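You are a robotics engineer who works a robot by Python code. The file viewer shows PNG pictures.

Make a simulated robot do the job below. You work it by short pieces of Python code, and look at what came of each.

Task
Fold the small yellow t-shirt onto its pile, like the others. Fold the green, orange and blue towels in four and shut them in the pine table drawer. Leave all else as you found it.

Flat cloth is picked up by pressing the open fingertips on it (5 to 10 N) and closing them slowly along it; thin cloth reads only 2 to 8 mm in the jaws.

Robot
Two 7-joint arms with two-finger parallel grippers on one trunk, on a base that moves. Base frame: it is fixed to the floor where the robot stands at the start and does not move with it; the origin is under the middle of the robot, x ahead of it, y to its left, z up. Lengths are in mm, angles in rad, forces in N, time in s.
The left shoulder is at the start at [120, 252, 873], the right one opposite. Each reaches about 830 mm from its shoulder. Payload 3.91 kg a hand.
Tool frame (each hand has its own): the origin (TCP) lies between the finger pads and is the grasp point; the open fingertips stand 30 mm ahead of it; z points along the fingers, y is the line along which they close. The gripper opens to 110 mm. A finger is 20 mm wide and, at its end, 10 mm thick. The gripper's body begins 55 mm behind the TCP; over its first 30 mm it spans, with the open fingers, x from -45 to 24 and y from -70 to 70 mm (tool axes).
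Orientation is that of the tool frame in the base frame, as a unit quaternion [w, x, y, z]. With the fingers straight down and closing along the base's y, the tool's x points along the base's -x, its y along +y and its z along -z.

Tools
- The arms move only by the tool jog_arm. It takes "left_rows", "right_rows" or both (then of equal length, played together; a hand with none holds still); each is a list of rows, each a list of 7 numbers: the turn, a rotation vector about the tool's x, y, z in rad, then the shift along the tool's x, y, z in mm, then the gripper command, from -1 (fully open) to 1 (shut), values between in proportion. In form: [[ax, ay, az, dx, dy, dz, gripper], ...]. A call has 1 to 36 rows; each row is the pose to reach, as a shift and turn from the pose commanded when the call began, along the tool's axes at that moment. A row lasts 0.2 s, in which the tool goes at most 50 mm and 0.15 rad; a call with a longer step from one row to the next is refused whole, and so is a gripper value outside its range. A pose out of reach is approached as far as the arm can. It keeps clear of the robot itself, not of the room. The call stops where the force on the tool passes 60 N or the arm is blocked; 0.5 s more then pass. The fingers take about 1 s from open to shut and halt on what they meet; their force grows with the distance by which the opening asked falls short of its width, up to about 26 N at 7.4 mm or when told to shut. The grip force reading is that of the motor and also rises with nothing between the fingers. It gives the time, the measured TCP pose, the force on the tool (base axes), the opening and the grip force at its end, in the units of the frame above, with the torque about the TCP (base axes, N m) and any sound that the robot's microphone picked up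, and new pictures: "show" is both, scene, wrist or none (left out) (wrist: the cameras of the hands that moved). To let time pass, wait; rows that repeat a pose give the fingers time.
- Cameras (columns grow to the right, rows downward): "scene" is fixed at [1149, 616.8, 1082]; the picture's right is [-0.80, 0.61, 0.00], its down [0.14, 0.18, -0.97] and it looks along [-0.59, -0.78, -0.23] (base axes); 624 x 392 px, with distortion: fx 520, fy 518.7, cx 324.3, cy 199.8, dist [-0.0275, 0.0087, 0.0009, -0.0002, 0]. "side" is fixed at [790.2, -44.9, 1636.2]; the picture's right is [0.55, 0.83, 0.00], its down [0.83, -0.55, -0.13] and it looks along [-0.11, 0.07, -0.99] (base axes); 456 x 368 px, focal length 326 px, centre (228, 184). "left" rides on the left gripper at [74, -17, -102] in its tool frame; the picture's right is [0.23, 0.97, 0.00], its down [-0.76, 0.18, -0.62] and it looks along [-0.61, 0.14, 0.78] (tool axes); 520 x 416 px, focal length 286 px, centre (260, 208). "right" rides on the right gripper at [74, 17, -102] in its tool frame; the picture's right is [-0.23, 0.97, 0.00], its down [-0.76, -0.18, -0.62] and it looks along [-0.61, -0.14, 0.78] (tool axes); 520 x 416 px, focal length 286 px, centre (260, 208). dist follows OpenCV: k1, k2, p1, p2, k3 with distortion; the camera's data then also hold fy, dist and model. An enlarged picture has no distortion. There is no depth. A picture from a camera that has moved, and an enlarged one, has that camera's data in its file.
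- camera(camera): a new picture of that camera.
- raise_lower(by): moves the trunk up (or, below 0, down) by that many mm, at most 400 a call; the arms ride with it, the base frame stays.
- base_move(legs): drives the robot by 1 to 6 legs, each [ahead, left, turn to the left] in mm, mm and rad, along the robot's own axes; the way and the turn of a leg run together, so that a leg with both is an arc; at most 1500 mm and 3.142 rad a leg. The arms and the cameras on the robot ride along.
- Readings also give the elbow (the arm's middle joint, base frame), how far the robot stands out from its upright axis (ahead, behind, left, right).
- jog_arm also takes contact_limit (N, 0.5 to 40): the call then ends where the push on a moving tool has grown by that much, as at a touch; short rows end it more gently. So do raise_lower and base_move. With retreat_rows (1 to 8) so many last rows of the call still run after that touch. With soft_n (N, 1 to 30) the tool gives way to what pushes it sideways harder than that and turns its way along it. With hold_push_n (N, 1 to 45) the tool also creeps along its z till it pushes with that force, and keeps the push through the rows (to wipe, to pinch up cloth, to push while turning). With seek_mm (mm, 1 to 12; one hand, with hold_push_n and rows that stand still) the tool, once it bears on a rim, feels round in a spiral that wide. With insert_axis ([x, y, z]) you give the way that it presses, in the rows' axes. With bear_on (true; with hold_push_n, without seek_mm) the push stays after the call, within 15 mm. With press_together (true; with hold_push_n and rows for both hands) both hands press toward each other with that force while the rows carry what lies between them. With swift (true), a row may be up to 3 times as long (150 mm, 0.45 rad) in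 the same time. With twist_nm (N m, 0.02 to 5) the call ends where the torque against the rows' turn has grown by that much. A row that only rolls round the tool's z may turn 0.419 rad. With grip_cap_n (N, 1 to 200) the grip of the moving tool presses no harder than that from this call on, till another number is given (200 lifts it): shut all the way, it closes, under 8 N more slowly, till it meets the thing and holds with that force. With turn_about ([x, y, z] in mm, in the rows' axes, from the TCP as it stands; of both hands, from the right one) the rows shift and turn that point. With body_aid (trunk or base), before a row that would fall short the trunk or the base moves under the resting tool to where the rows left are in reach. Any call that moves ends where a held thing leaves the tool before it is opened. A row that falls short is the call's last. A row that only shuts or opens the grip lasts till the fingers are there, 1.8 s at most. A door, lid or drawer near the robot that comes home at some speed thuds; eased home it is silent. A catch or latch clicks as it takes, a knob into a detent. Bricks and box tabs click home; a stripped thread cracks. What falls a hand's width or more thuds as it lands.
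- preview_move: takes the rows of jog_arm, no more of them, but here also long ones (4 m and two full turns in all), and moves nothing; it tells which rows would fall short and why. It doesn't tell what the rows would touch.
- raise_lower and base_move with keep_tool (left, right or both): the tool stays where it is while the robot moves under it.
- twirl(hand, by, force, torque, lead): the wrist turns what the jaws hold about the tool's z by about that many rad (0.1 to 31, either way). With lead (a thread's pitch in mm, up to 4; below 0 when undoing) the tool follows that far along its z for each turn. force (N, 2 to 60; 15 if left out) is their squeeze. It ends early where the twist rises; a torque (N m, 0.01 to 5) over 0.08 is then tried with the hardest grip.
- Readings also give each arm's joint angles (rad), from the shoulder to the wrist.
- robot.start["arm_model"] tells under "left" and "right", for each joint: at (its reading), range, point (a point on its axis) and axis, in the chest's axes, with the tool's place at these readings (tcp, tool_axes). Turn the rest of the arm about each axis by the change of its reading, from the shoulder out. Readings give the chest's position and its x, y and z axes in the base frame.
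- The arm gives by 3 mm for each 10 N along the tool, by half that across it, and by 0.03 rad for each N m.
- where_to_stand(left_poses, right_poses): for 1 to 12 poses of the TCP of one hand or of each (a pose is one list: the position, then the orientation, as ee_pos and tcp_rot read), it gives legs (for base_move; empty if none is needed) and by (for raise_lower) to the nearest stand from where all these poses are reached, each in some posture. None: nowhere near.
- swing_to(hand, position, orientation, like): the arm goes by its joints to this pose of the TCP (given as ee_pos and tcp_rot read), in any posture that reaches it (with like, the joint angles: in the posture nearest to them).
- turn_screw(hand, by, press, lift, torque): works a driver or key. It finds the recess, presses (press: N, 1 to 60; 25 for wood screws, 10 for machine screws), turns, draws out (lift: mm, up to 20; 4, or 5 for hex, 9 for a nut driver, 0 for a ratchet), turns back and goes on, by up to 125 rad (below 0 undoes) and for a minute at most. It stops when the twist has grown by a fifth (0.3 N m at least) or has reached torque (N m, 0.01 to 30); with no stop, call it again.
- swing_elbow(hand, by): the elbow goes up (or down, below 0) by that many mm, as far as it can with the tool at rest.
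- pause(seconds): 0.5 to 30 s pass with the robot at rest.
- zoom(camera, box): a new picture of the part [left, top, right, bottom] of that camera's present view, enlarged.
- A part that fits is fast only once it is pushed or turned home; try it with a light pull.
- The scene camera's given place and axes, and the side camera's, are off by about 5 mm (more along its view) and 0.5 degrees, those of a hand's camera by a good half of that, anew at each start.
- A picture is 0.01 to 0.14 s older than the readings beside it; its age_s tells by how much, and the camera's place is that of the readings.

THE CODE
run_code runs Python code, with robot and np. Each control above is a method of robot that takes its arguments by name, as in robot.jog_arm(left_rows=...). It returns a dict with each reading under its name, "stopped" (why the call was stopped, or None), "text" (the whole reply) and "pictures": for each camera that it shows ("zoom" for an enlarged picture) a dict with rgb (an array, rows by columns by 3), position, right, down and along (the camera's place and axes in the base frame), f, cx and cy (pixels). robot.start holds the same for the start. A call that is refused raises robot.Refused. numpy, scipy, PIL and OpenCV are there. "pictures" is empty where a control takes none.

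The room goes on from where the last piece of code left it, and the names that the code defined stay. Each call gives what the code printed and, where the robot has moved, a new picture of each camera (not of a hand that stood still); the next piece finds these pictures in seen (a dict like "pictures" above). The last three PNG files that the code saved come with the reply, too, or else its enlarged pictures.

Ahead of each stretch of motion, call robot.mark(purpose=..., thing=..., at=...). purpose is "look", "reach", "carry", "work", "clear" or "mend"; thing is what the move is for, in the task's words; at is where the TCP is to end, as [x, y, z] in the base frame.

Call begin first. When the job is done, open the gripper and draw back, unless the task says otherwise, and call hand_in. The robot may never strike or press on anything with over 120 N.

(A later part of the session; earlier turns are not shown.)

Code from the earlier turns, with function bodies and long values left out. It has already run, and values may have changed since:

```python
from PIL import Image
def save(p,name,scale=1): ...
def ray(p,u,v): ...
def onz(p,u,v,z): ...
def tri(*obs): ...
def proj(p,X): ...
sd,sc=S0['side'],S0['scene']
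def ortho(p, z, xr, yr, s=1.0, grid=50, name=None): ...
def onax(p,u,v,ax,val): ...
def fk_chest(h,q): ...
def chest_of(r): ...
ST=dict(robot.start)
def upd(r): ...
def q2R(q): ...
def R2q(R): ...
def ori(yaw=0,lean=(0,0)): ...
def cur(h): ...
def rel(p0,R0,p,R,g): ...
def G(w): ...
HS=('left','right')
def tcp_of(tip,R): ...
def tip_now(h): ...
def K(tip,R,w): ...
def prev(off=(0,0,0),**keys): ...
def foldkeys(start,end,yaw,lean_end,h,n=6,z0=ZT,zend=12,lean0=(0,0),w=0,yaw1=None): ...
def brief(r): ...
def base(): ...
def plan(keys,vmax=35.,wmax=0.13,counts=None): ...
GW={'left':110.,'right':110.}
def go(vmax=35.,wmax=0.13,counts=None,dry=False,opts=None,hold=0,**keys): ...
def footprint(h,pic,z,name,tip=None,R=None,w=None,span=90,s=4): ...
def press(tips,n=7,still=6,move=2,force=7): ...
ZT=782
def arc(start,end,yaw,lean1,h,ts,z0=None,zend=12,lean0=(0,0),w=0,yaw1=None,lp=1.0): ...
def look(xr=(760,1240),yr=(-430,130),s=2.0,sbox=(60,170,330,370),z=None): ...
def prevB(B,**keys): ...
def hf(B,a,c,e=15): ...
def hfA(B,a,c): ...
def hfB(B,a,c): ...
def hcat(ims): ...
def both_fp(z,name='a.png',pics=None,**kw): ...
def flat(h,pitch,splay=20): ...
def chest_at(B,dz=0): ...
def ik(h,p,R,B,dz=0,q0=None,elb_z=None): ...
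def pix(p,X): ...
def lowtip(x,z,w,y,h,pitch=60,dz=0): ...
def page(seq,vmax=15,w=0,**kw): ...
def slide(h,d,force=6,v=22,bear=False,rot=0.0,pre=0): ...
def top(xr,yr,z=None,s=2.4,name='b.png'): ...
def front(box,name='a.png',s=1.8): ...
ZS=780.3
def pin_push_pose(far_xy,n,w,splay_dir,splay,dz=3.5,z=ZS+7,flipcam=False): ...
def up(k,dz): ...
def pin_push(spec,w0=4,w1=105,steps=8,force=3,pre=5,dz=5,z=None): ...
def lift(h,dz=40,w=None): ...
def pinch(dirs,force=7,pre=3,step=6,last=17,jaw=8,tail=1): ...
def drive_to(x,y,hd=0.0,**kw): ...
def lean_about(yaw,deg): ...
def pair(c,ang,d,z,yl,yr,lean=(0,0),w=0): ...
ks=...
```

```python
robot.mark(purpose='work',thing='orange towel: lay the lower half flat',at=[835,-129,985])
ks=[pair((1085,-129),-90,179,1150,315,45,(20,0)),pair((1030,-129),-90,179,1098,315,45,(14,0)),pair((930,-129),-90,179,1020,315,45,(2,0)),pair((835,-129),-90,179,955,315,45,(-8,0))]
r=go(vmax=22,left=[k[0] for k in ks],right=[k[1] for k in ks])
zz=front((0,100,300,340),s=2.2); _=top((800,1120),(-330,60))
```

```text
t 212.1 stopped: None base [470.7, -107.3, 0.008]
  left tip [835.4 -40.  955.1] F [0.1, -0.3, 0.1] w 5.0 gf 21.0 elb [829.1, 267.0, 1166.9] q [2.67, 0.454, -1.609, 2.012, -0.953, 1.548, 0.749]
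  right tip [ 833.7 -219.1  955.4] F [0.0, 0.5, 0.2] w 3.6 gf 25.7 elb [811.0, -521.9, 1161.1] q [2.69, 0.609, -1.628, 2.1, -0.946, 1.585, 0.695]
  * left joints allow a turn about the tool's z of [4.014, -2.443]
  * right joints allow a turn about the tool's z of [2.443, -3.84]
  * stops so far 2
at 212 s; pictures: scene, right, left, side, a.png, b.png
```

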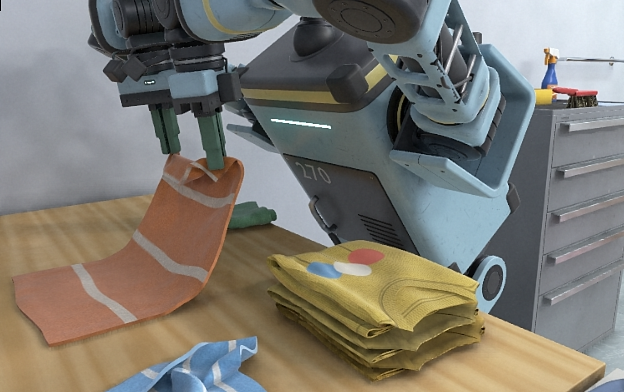

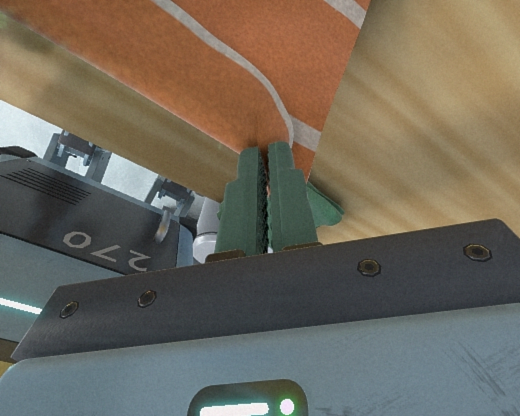

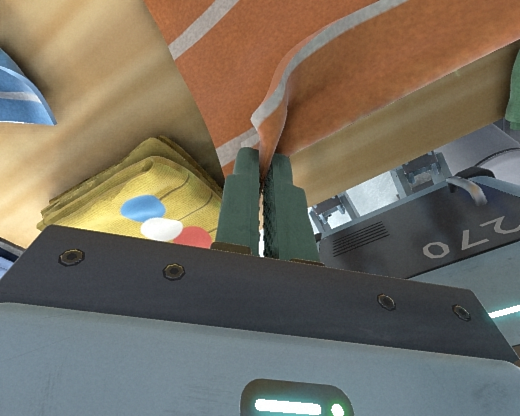

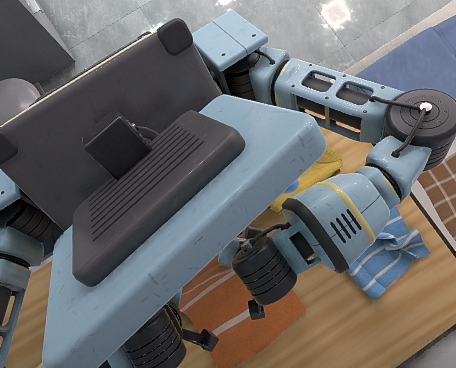

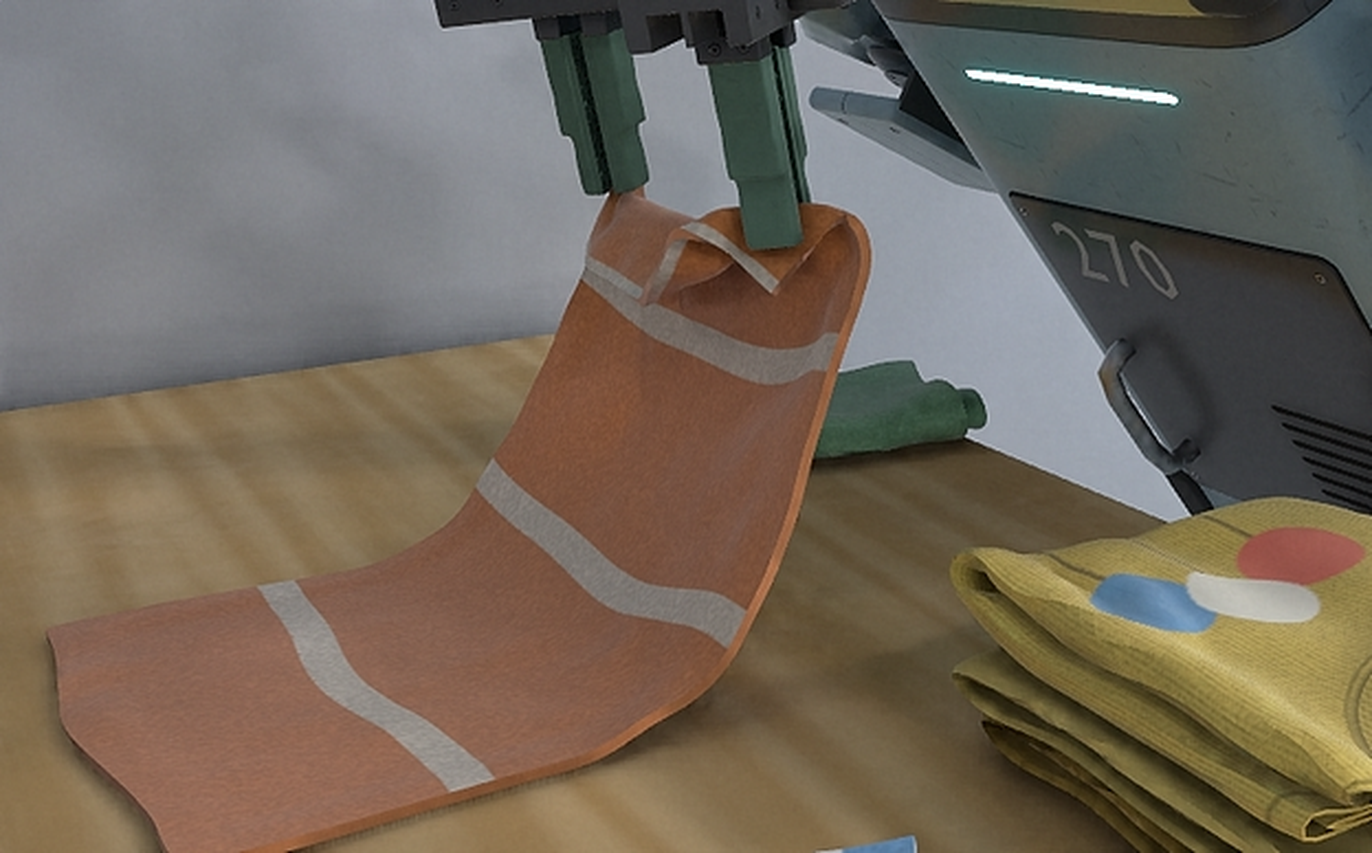

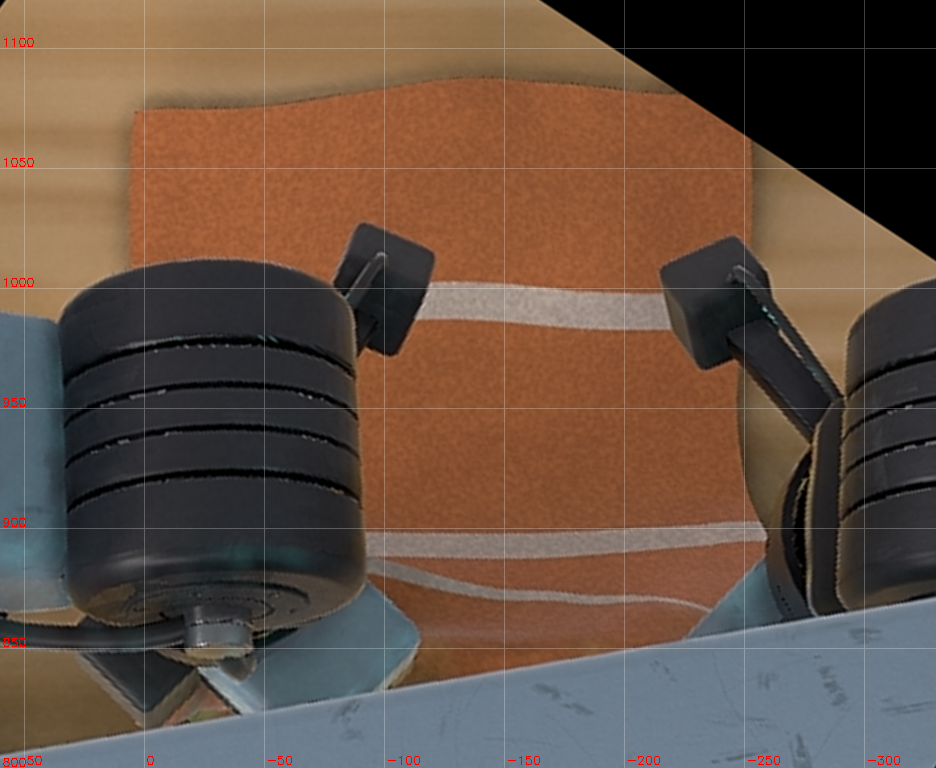

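```python
robot.mark(purpose='work',thing='orange towel: first fold',at=[1020,-127,ZT+45])
ks=[pair((850,-128),-90,179,935,315,45,(-5,0)),pair((895,-127),-90,179,922,315,45,(8,0)),pair((960,-127),-90,179,895,315,45,(22,0)),pair((1018,-127),-90,179,850,315,45,(32,0))]
r=go(vmax=22,left=[k[0] for k in ks],right=[k[1] for k in ks])
zz=front((0,200,240,360),s=2)
```

```text
t 215.0 stopped: None base [470.7, -107.3, 0.008]
  left tip [1017.3  -37.3  849.6] F [-0.1, 0.1, 0.5] w 5.0 gf 20.9 elb [851.9, 253.8, 1128.0] q [2.557, 0.405, -1.934, 2.014, -1.915, 1.255, 0.902]
  right tip [1017.7 -216.6  849.5] F [-0.6, 0.2, -0.5] w 3.6 gf 25.8 elb [838.9, -510.1, 1113.0] q [2.529, 0.567, -1.913, 2.098, -1.96, 1.274, 0.838]
  * left joints allow a turn about the tool's z of [4.014, -2.618]
  * right joints allow a turn about the tool's z of [2.269, -4.014]
  * stops so far 2
at 215 s; pictures: scene, right, left, side, a.png
```

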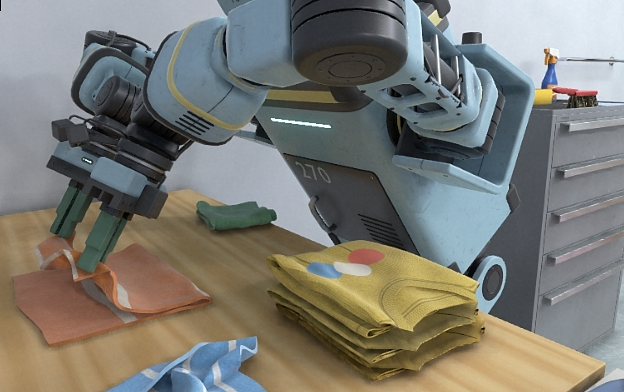

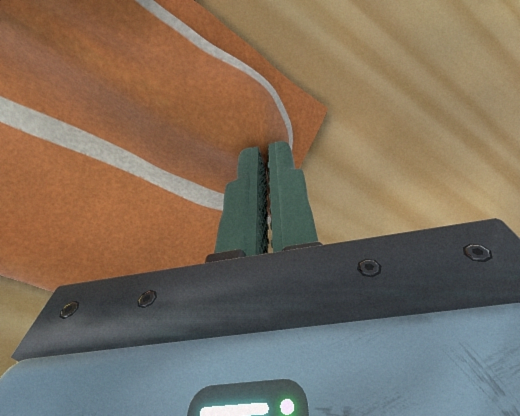

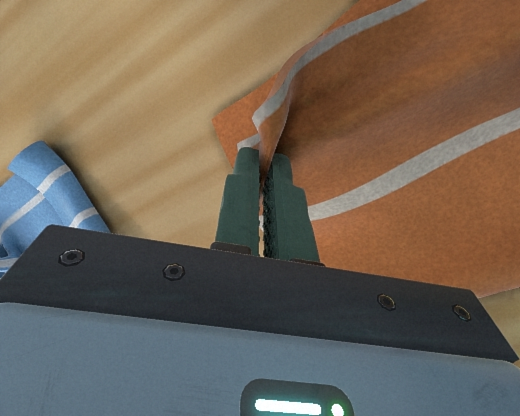

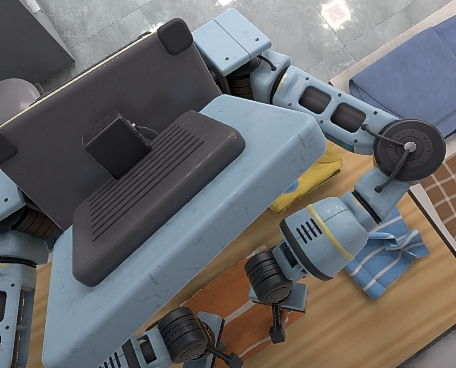

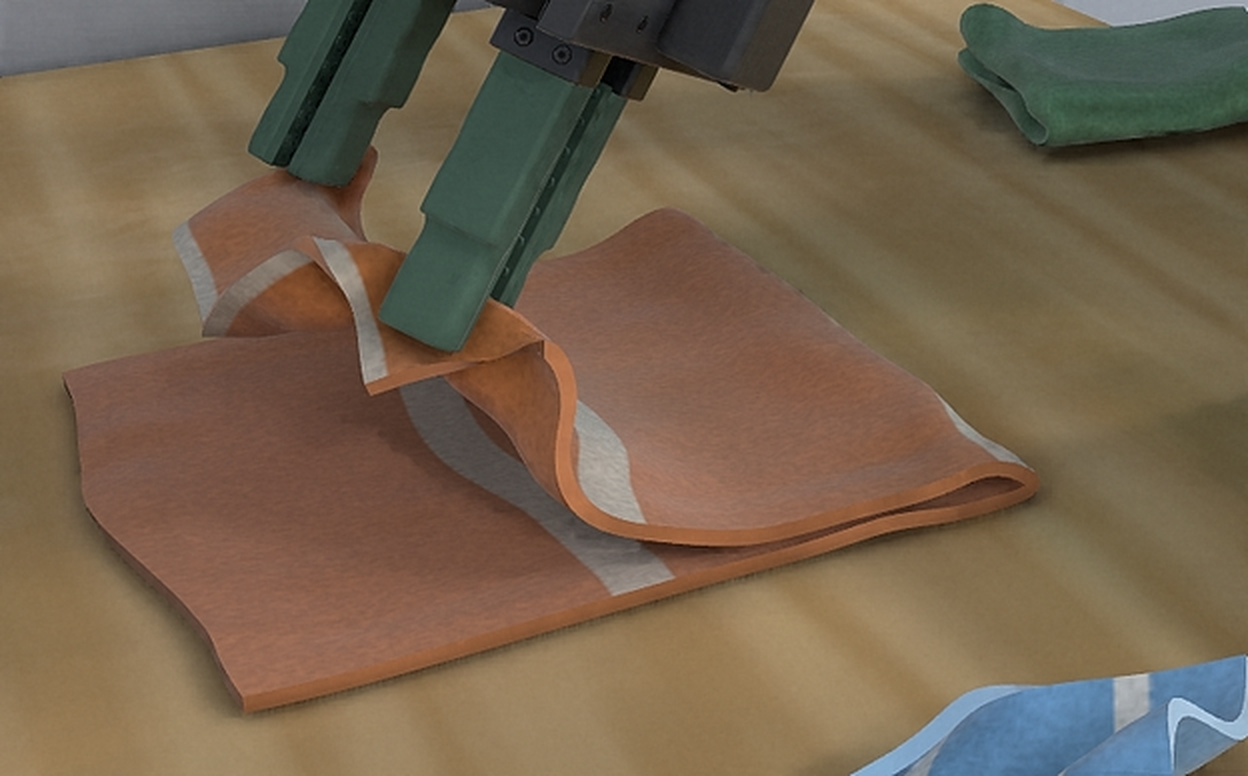

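```python
k1=pair((1032,-126),-90,178,822,315,45,(28,0)); k2=pair((1033,-126),-90,178,ZS+16,315,45,(8,0))
k3=pair((1046,-126),-90,204,ZS+14,315,45,(0,0),w=42); k4=pair((1046,-126),-90,206,ZS+70,315,45,(0,0),w=44)
ks=[k1,k2,k3,k4]
r=go(counts=[3,4,4,3],left=[k[0] for k in ks],right=[k[1] for k in ks])
zz=front((0,200,240,360),s=2)
P={h:robot.camera(camera=h)['pictures'][h] for h in HS}; Image.fromarray(hcat([ortho(P['left'],ZS+8,(850,1120),(-150,40),3),ortho(P['right'],ZS+8,(850,1120),(-290,-100),3)])).save('b.png')
```

```text
t 218.3 stopped: None base [470.7, -107.3, 0.008]
  left tip [1045.7  -23.   850.6] F [0.3, 0.0, 0.1] w 45.2 gf 0.1 elb [869.0, 229.1, 1097.0] q [2.442, 0.332, -1.812, 1.442, -1.309, 1.456, 0.276]
  right tip [1046.4 -229.4  850.9] F [-0.3, -0.1, 0.1] w 42.4 gf 0.0 elb [860.9, -474.0, 1094.1] q [2.438, 0.452, -1.803, 1.508, -1.332, 1.475, 0.241]
  * left joints allow a turn about the tool's z of [3.316, -2.967]
  * right joints allow a turn about the tool's z of [2.967, -3.142]
  * stops so far 2
at 218 s; pictures: scene, right, left, side, a.png, b.png
```

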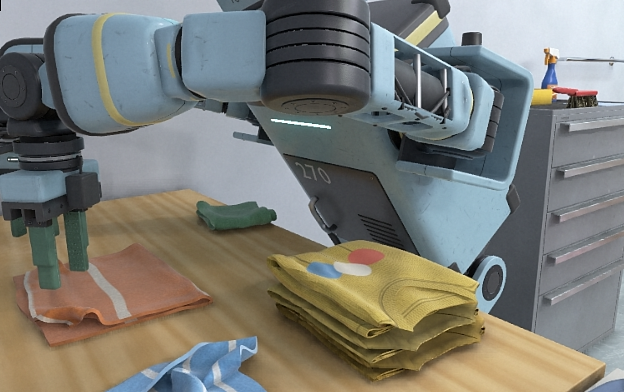

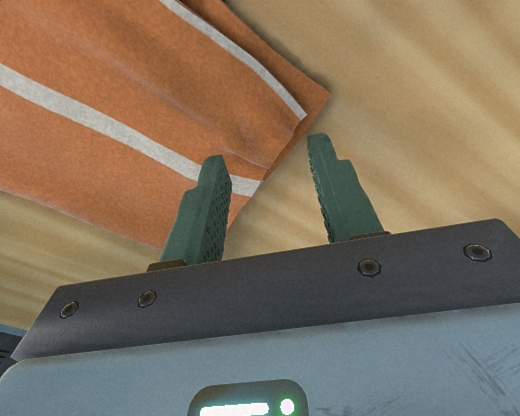

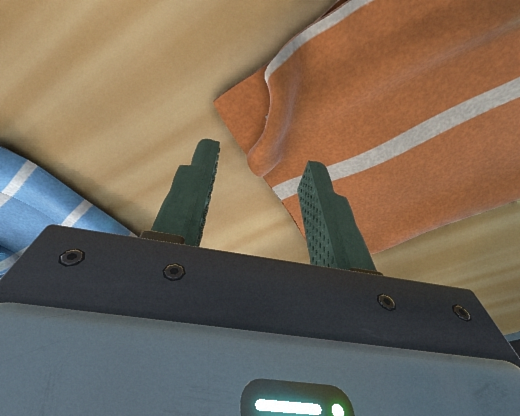

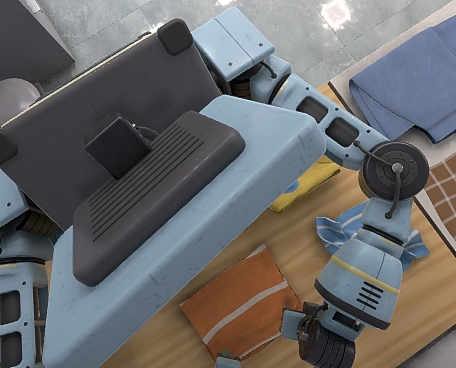

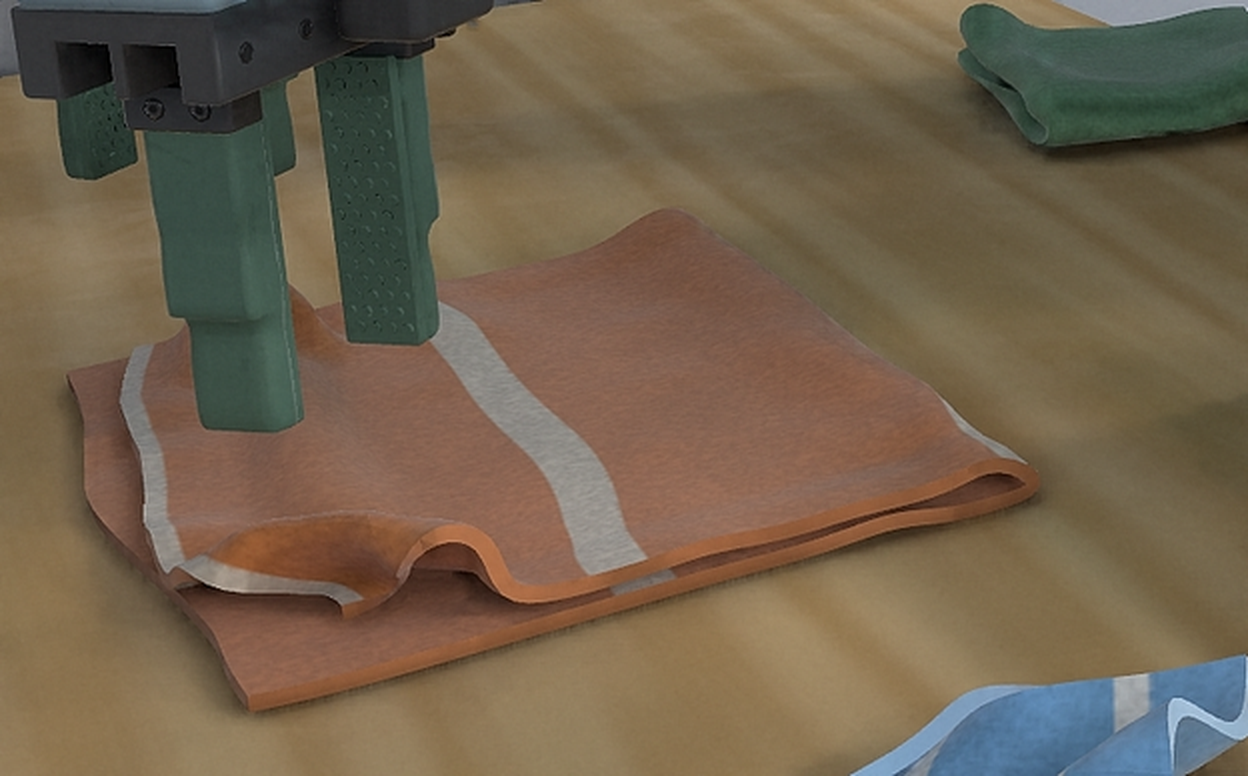

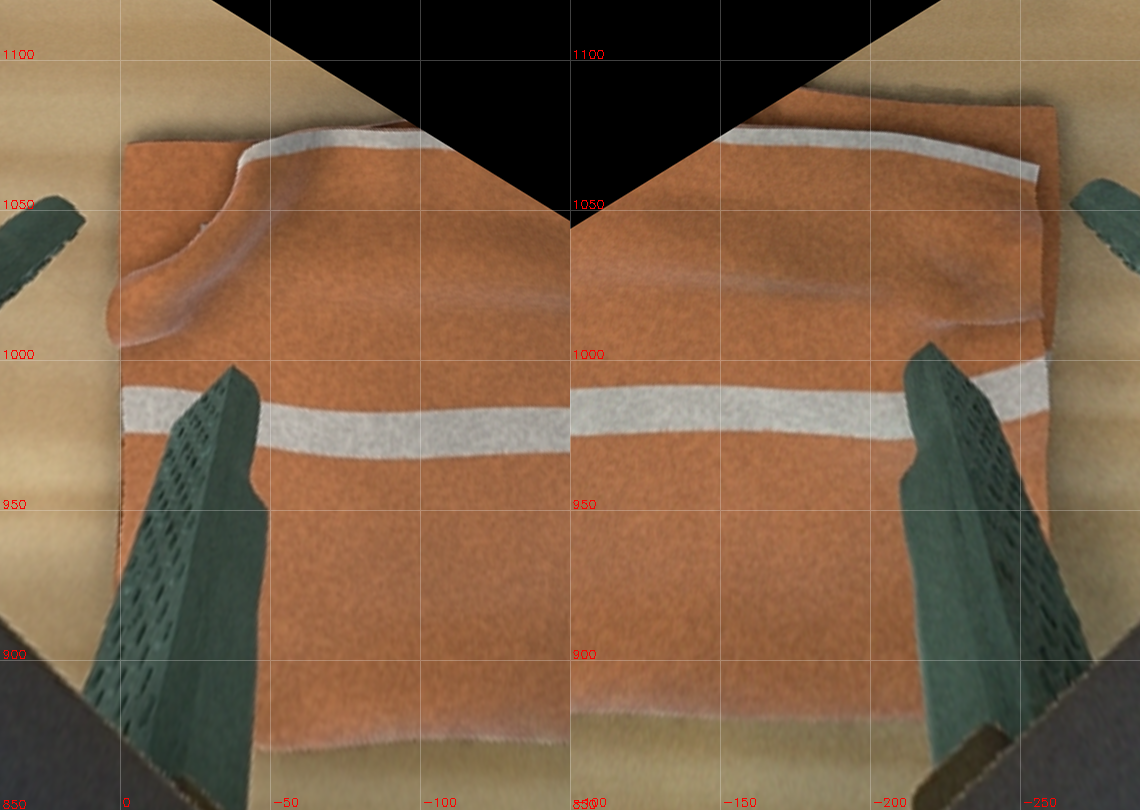

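```python
zl=robot.zoom(camera='left',box=[195,50,345,190])['pictures']['zoom']; save(zl,'b.png',1.6)
print('left tip',onz(zz,347/2,608/2,ZS+9),onz(zz,347/2,608/2,ZS+13),tri((zz,347/2,608/2),(P['left'],266,117)))
print('bottom corner',onz(zz,246/2,697/2,ZS+4),onz(P['left'],214,100,ZS+4))
print('right tip',tri((zz,135/2,347/2),(P['right'],307,115)),onz(P['right'],307,115,ZS+9),'bottom',onz(P['right'],332,93,ZS+4))
```

```text
left tip [1044.8822759   -34.48760461  789.3       ] [1046.30513513  -25.5871932   793.3       ] (array([1046. ,  -27.9,  792.2]), [0.1, 0.1])
bottom corner [1072.72374572  -10.13438925  784.3       ] [1072.26218555   -2.25151516  784.3       ]
right tip (array([1063.6, -254. ,  795.9]), [2.7, 2.7]) [1064.86729576 -256.11392115  789.3       ] bottom [1084.60660149 -262.96584052  784.3       ]
at 218 s; pictures: b.png
```

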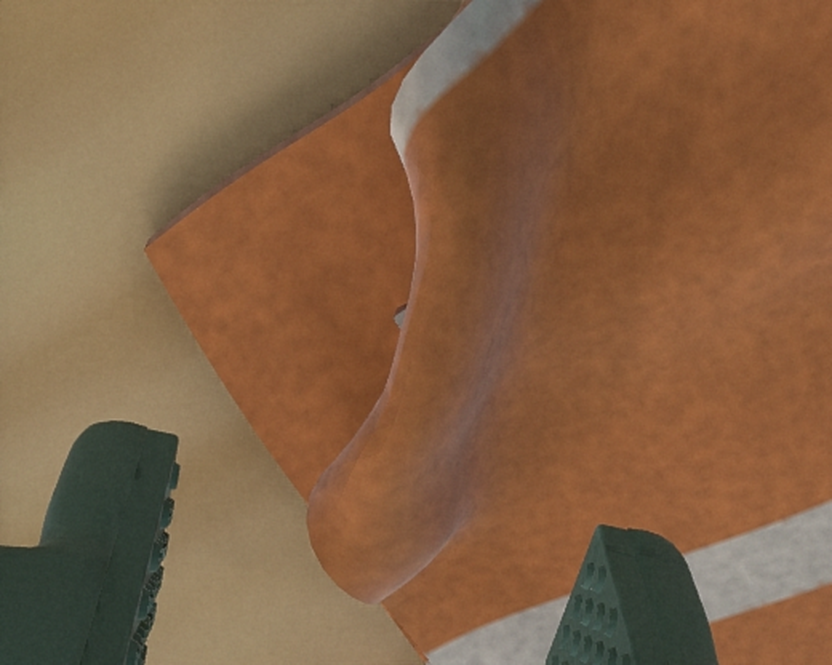

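```python
def unpinch(spec,force=5,pre=4,steps=5):
    """spec[h]=(outward dir, final opening); the inner finger stays put"""
    kw={}
    for h,(d,w1) in spec.items():
        p0,R0=cur(h); w0=GW[h]; d=np.array([d[0],d[1],0.])
        if np.linalg.norm(d)>0: d/=np.linalg.norm(d)
        kw[h+'_rows']=[rel(p0,R0,p0,R0,G(w0))]*pre+[rel(p0,R0,p0+d*(w-w0)/2,R0,G(w)) for w in np.linspace(w0,w1,steps+1)[1:]]
    r=robot.jog_arm(**kw,hold_push_n=force)
    for h,(d,w1) in spec.items(): GW[h]=w1
    return brief(r)
robot.mark(purpose='work',thing='orange towel: stroke the corners flat',at=[1042,-32,ZT+38])
r=go(counts=[3,3],left=[K([1031,-43,ZS+38],ori(315),34),K([1029,-45,ZS+11],ori(315),34)],right=[K([1031,-237,ZS+38],ori(66),47),K([1030,-237,ZS+11],ori(68),47)])
r=unpinch({'left':((1,1),72),'right':((0.93,-0.37),66)})
zz=front((0,200,240,360),s=2)
```

```text
t 219.8 stopped: None base [470.7, -107.3, 0.008]
  left tip [1029.5  -44.6  791.9] F [-0.2, 0.1, 2.9] w 34.2 gf 0.1 elb [877.2, 215.9, 1072.1] q [2.363, 0.29, -1.862, 1.482, -1.367, 1.358, 0.358]
  right tip [1029.6 -236.   791.5] F [0.1, 0.3, 0.7] w 45.4 gf 0.1 elb [861.1, -488.0, 1066.0] q [2.354, 0.494, -1.847, 1.602, -1.415, 1.381, -0.105]
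  * left joints allow a turn about the tool's z of [3.316, -2.967]
  * right joints allow a turn about the tool's z of [3.142, -2.793]
  * stops so far 2
t 222.0 stopped: None base [470.7, -107.3, 0.008]
  left tip [1042.   -31.8  789.6] F [-0.3, -0.2, -0.1] w 71.7 gf 0.3 elb [876.0, 221.9, 1068.0] q [2.351, 0.307, -1.862, 1.445, -1.368, 1.36, 0.302]
  right tip [1037.2 -239.2  787.4] F [-1.6, 0.6, 4.4] w 65.9 gf 0.2 elb [862.1, -487.0, 1062.0] q [2.34, 0.49, -1.845, 1.569, -1.417, 1.379, -0.141]
  * left joints allow a turn about the tool's z of [3.316, -2.793]
  * right joints allow a turn about the tool's z of [3.142, -2.793]
  * stops so far 2
at 222 s; pictures: scene, right, left, side, a.png
```

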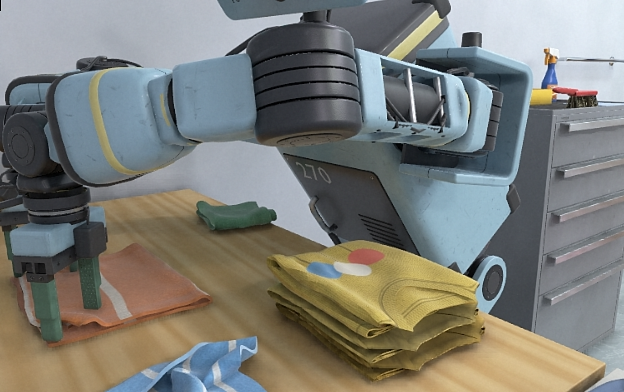

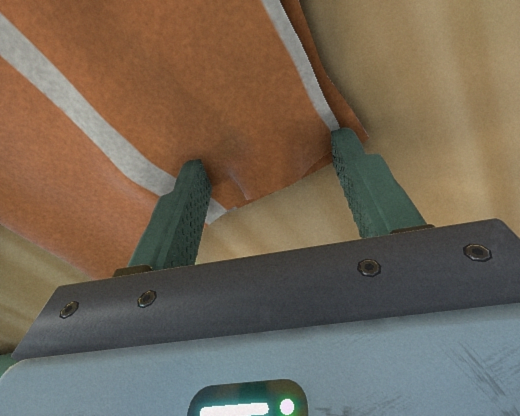

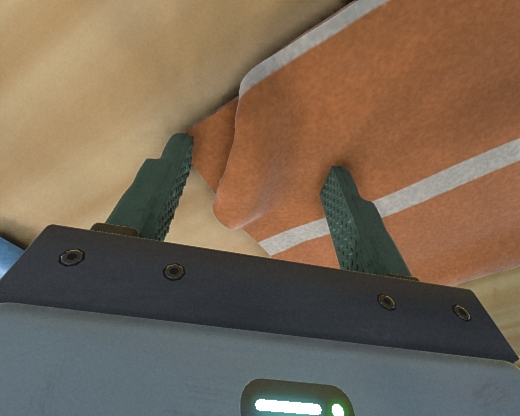

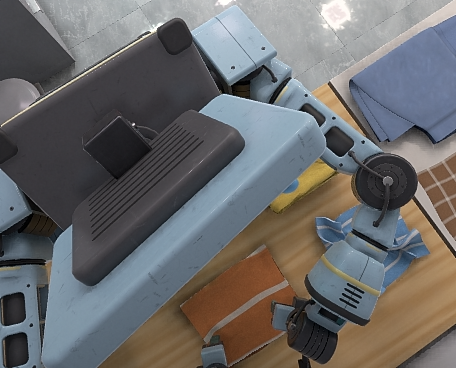

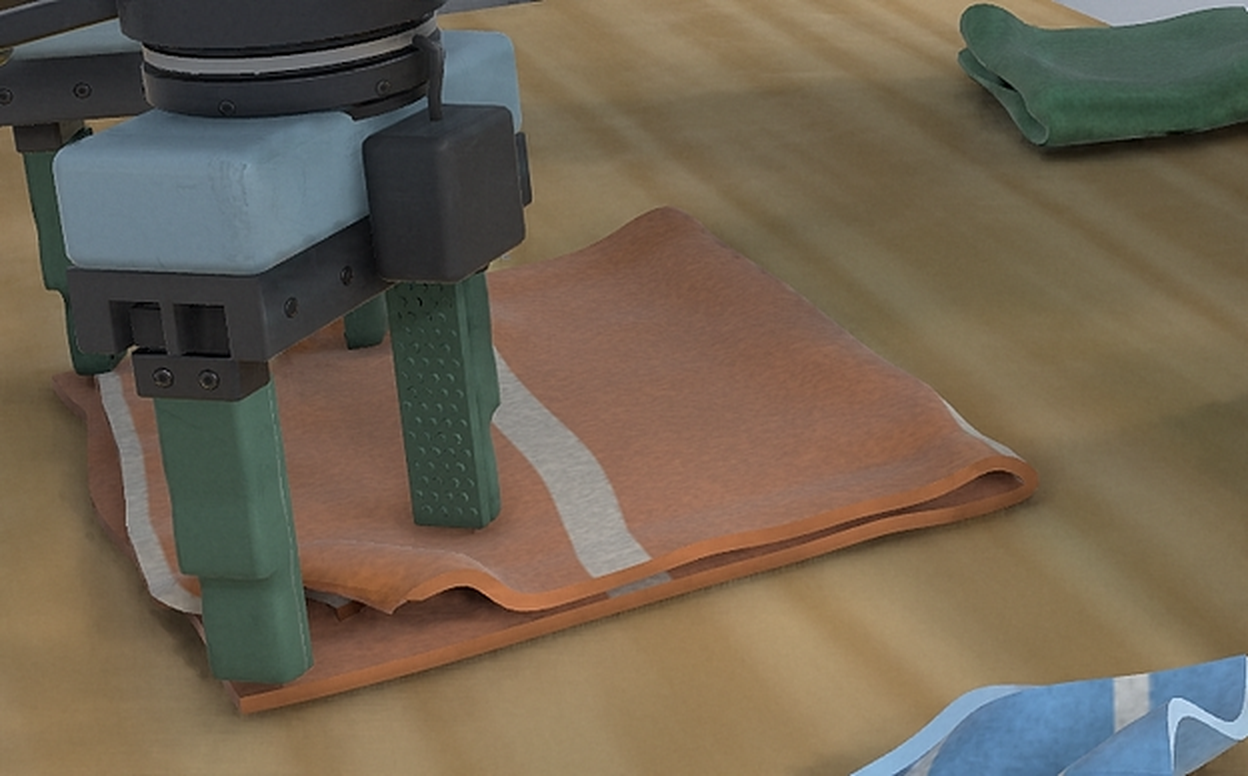

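```python
import inspect
pics={h:robot.camera(camera=h)['pictures'][h] for h in ['left','right','scene','side']}
Image.fromarray(hcat([pics['left']['rgb'],pics['right']['rgb']])).save('c.png')
save(pics['scene'],'a.png',1.8)
save(pics['side'],'b.png',2)
```

```text
at 222 s; pictures: c.png, a.png, b.png
```

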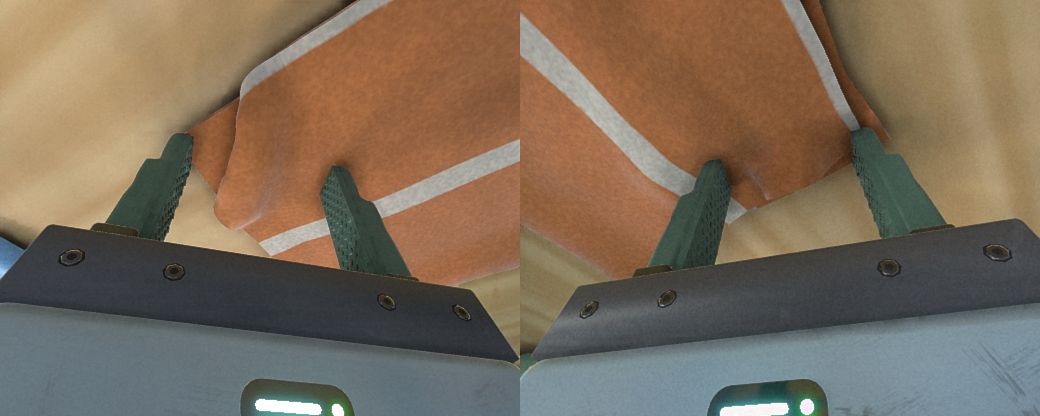

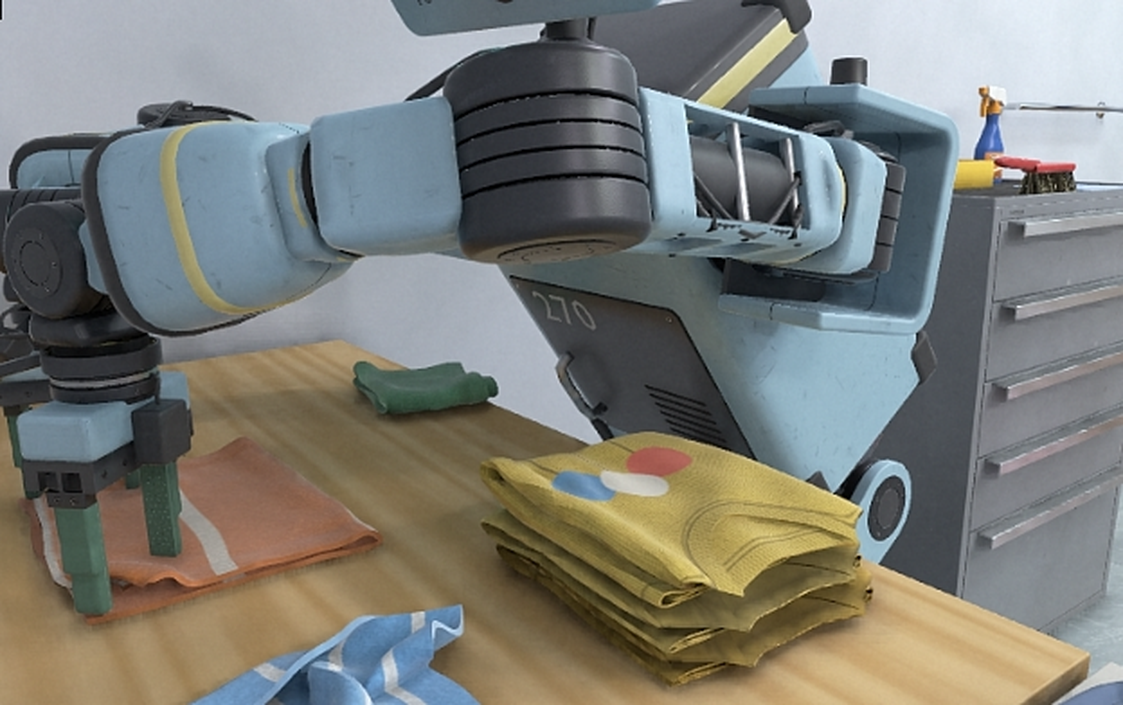

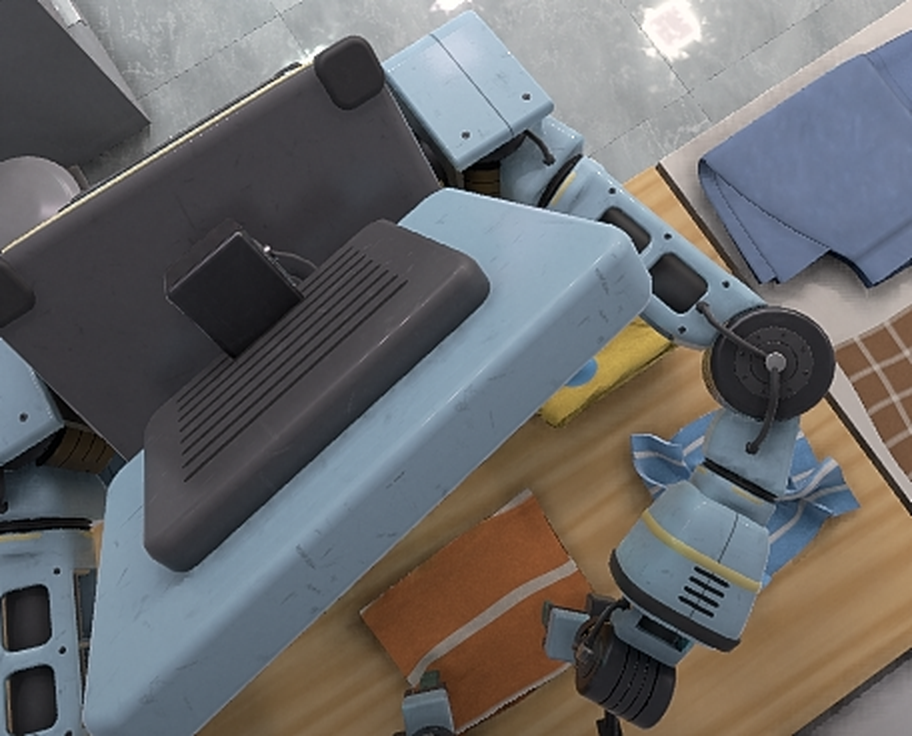

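```python
both_fp(ZS+9,'a.png',pics=pics,span=80,s=4)
zl=robot.zoom(camera='left',box=[150,40,380,270])['pictures']['zoom']; save(zl,'b.png',1.5)
zz=front((0,260,220,370),'c.png',2.0)
print(ST['left_tcp_rot'],GW)
```

```text
[0.001, 0.924, -0.382, 0.0] {'left': 72, 'right': 66}
at 222 s; pictures: a.png, b.png, c.png
```

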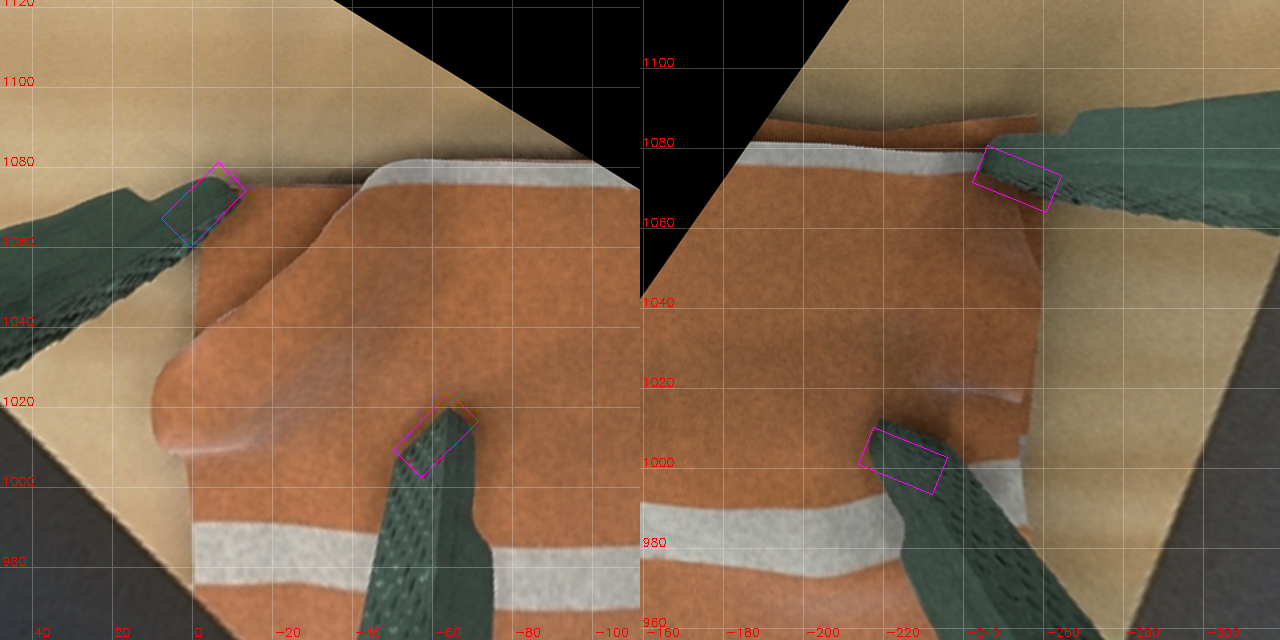

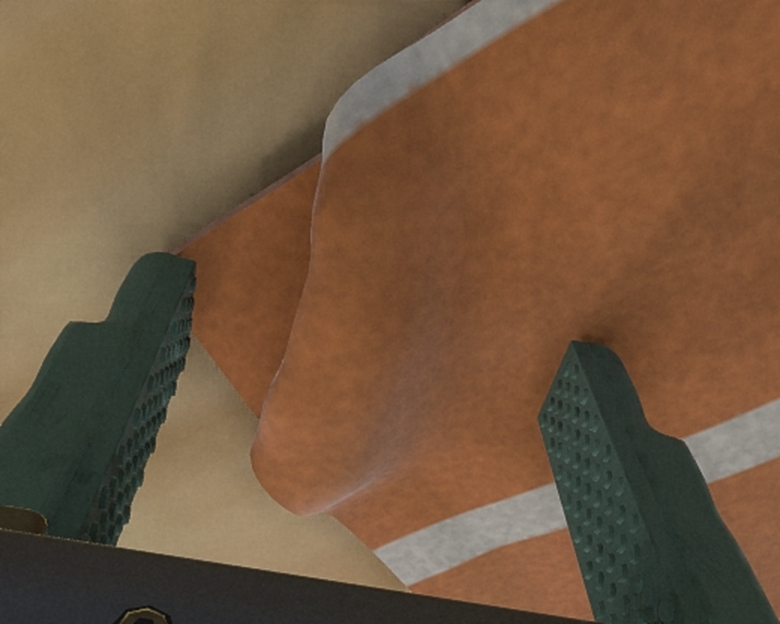

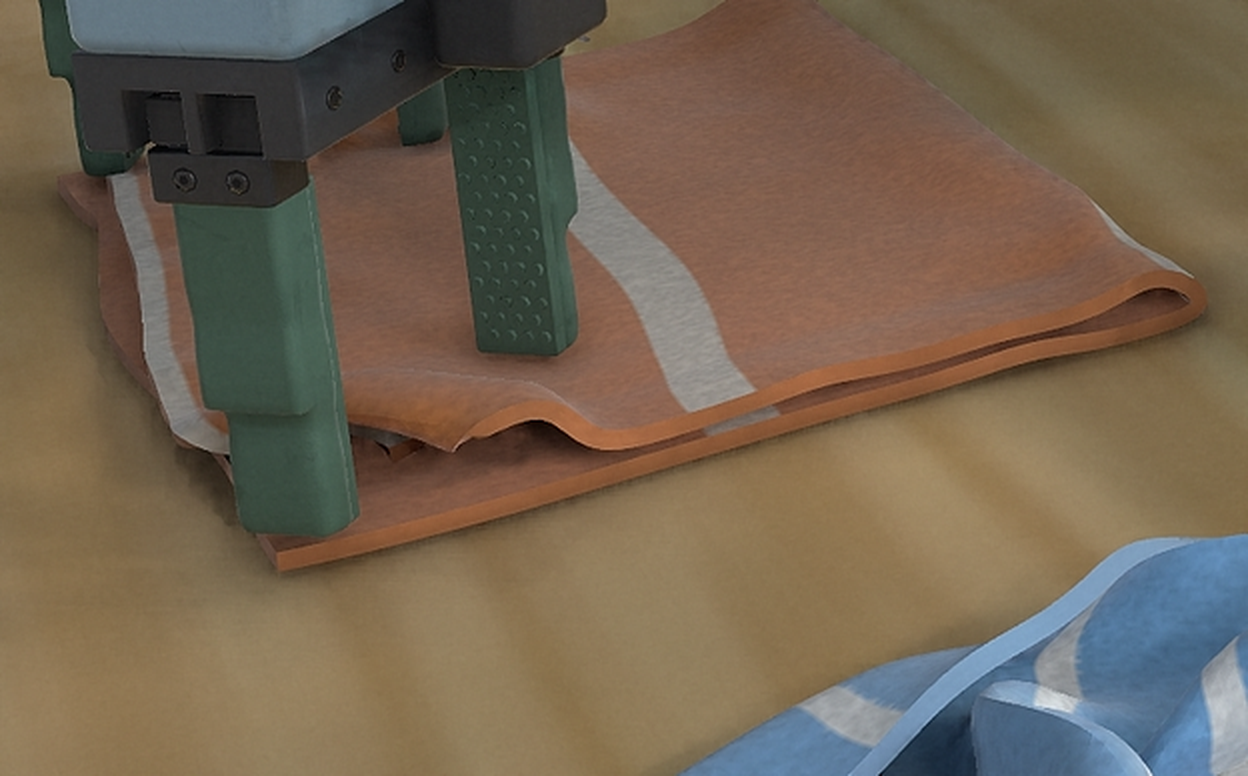

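```python
zs=robot.zoom(camera='side',box=[170,230,330,368])['pictures']['zoom']
ortho(zs,ZS+9,(840,1120),(-300,40),3,grid=20,name='a.png')
ortho(pics['right'],ZS+9,(840,1120),(-320,-100),3,grid=20,name='b.png')
ortho(pics['scene'],ZS+9,(840,1120),(-300,40),3,grid=20,name='c.png')
yp=-215
kl=K([903,yp,ZS+10],ori(180),54); kr=K([1050,yp,ZS+10],ori(0),54)
ml=K([980,-110,ZS+50],ori(250),54); mr=K([1050,-230,ZS+50],ori(30),54)
print(prev(left=[lift('left',30),ml,up(kl,30),kl,up(kl,220)],right=[lift('right',30),mr,up(kr,30),kr,up(kr,220)]))
for B in [(290,-85,0),(250,-85,0),(290,-60,0)]:
    L=[up(kl,220)];R_=[up(kr,220)]
    ks={'left':[],'right':[]}
    for y,z,l in [(-210,200,0),(-200,170,10),(-80,60,10),(-135,30,-35),(-130,20,0),(-150,20,0)]:
        ks['left'].append(K([650,y,ZS+z],ori(180,(0,l)),0)); ks['right'].append(K([797,y,ZS+z],ori(0,(0,l)),0))
    # lead-in through present yaws
    ks['left']=[K([720,-60,ZS+220],ori(250),0)]+ks['left']; ks['right']=[K([800,-260,ZS+220],ori(30),0)]+ks['right']
    print(B,prevB(B,**ks))
```

```text
every row is in reach
(290, -85, 0) left hand would fall short: row 3 (row 3: the arm would meet the robot's body; short by 14.0 mm and 0.07 rad
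(250, -85, 0) left hand would fall short: row 3 (row 3: the arm would meet the robot's body; short by 14.0 mm and 0.087 rad
(290, -60, 0) left hand would fall short: row 2, 3, 4 (row 2: the arm would meet the robot's body; short by 14.0 mm and 0.105 rad
at 222 s; pictures: scene, side, a.png, b.png, c.png
```

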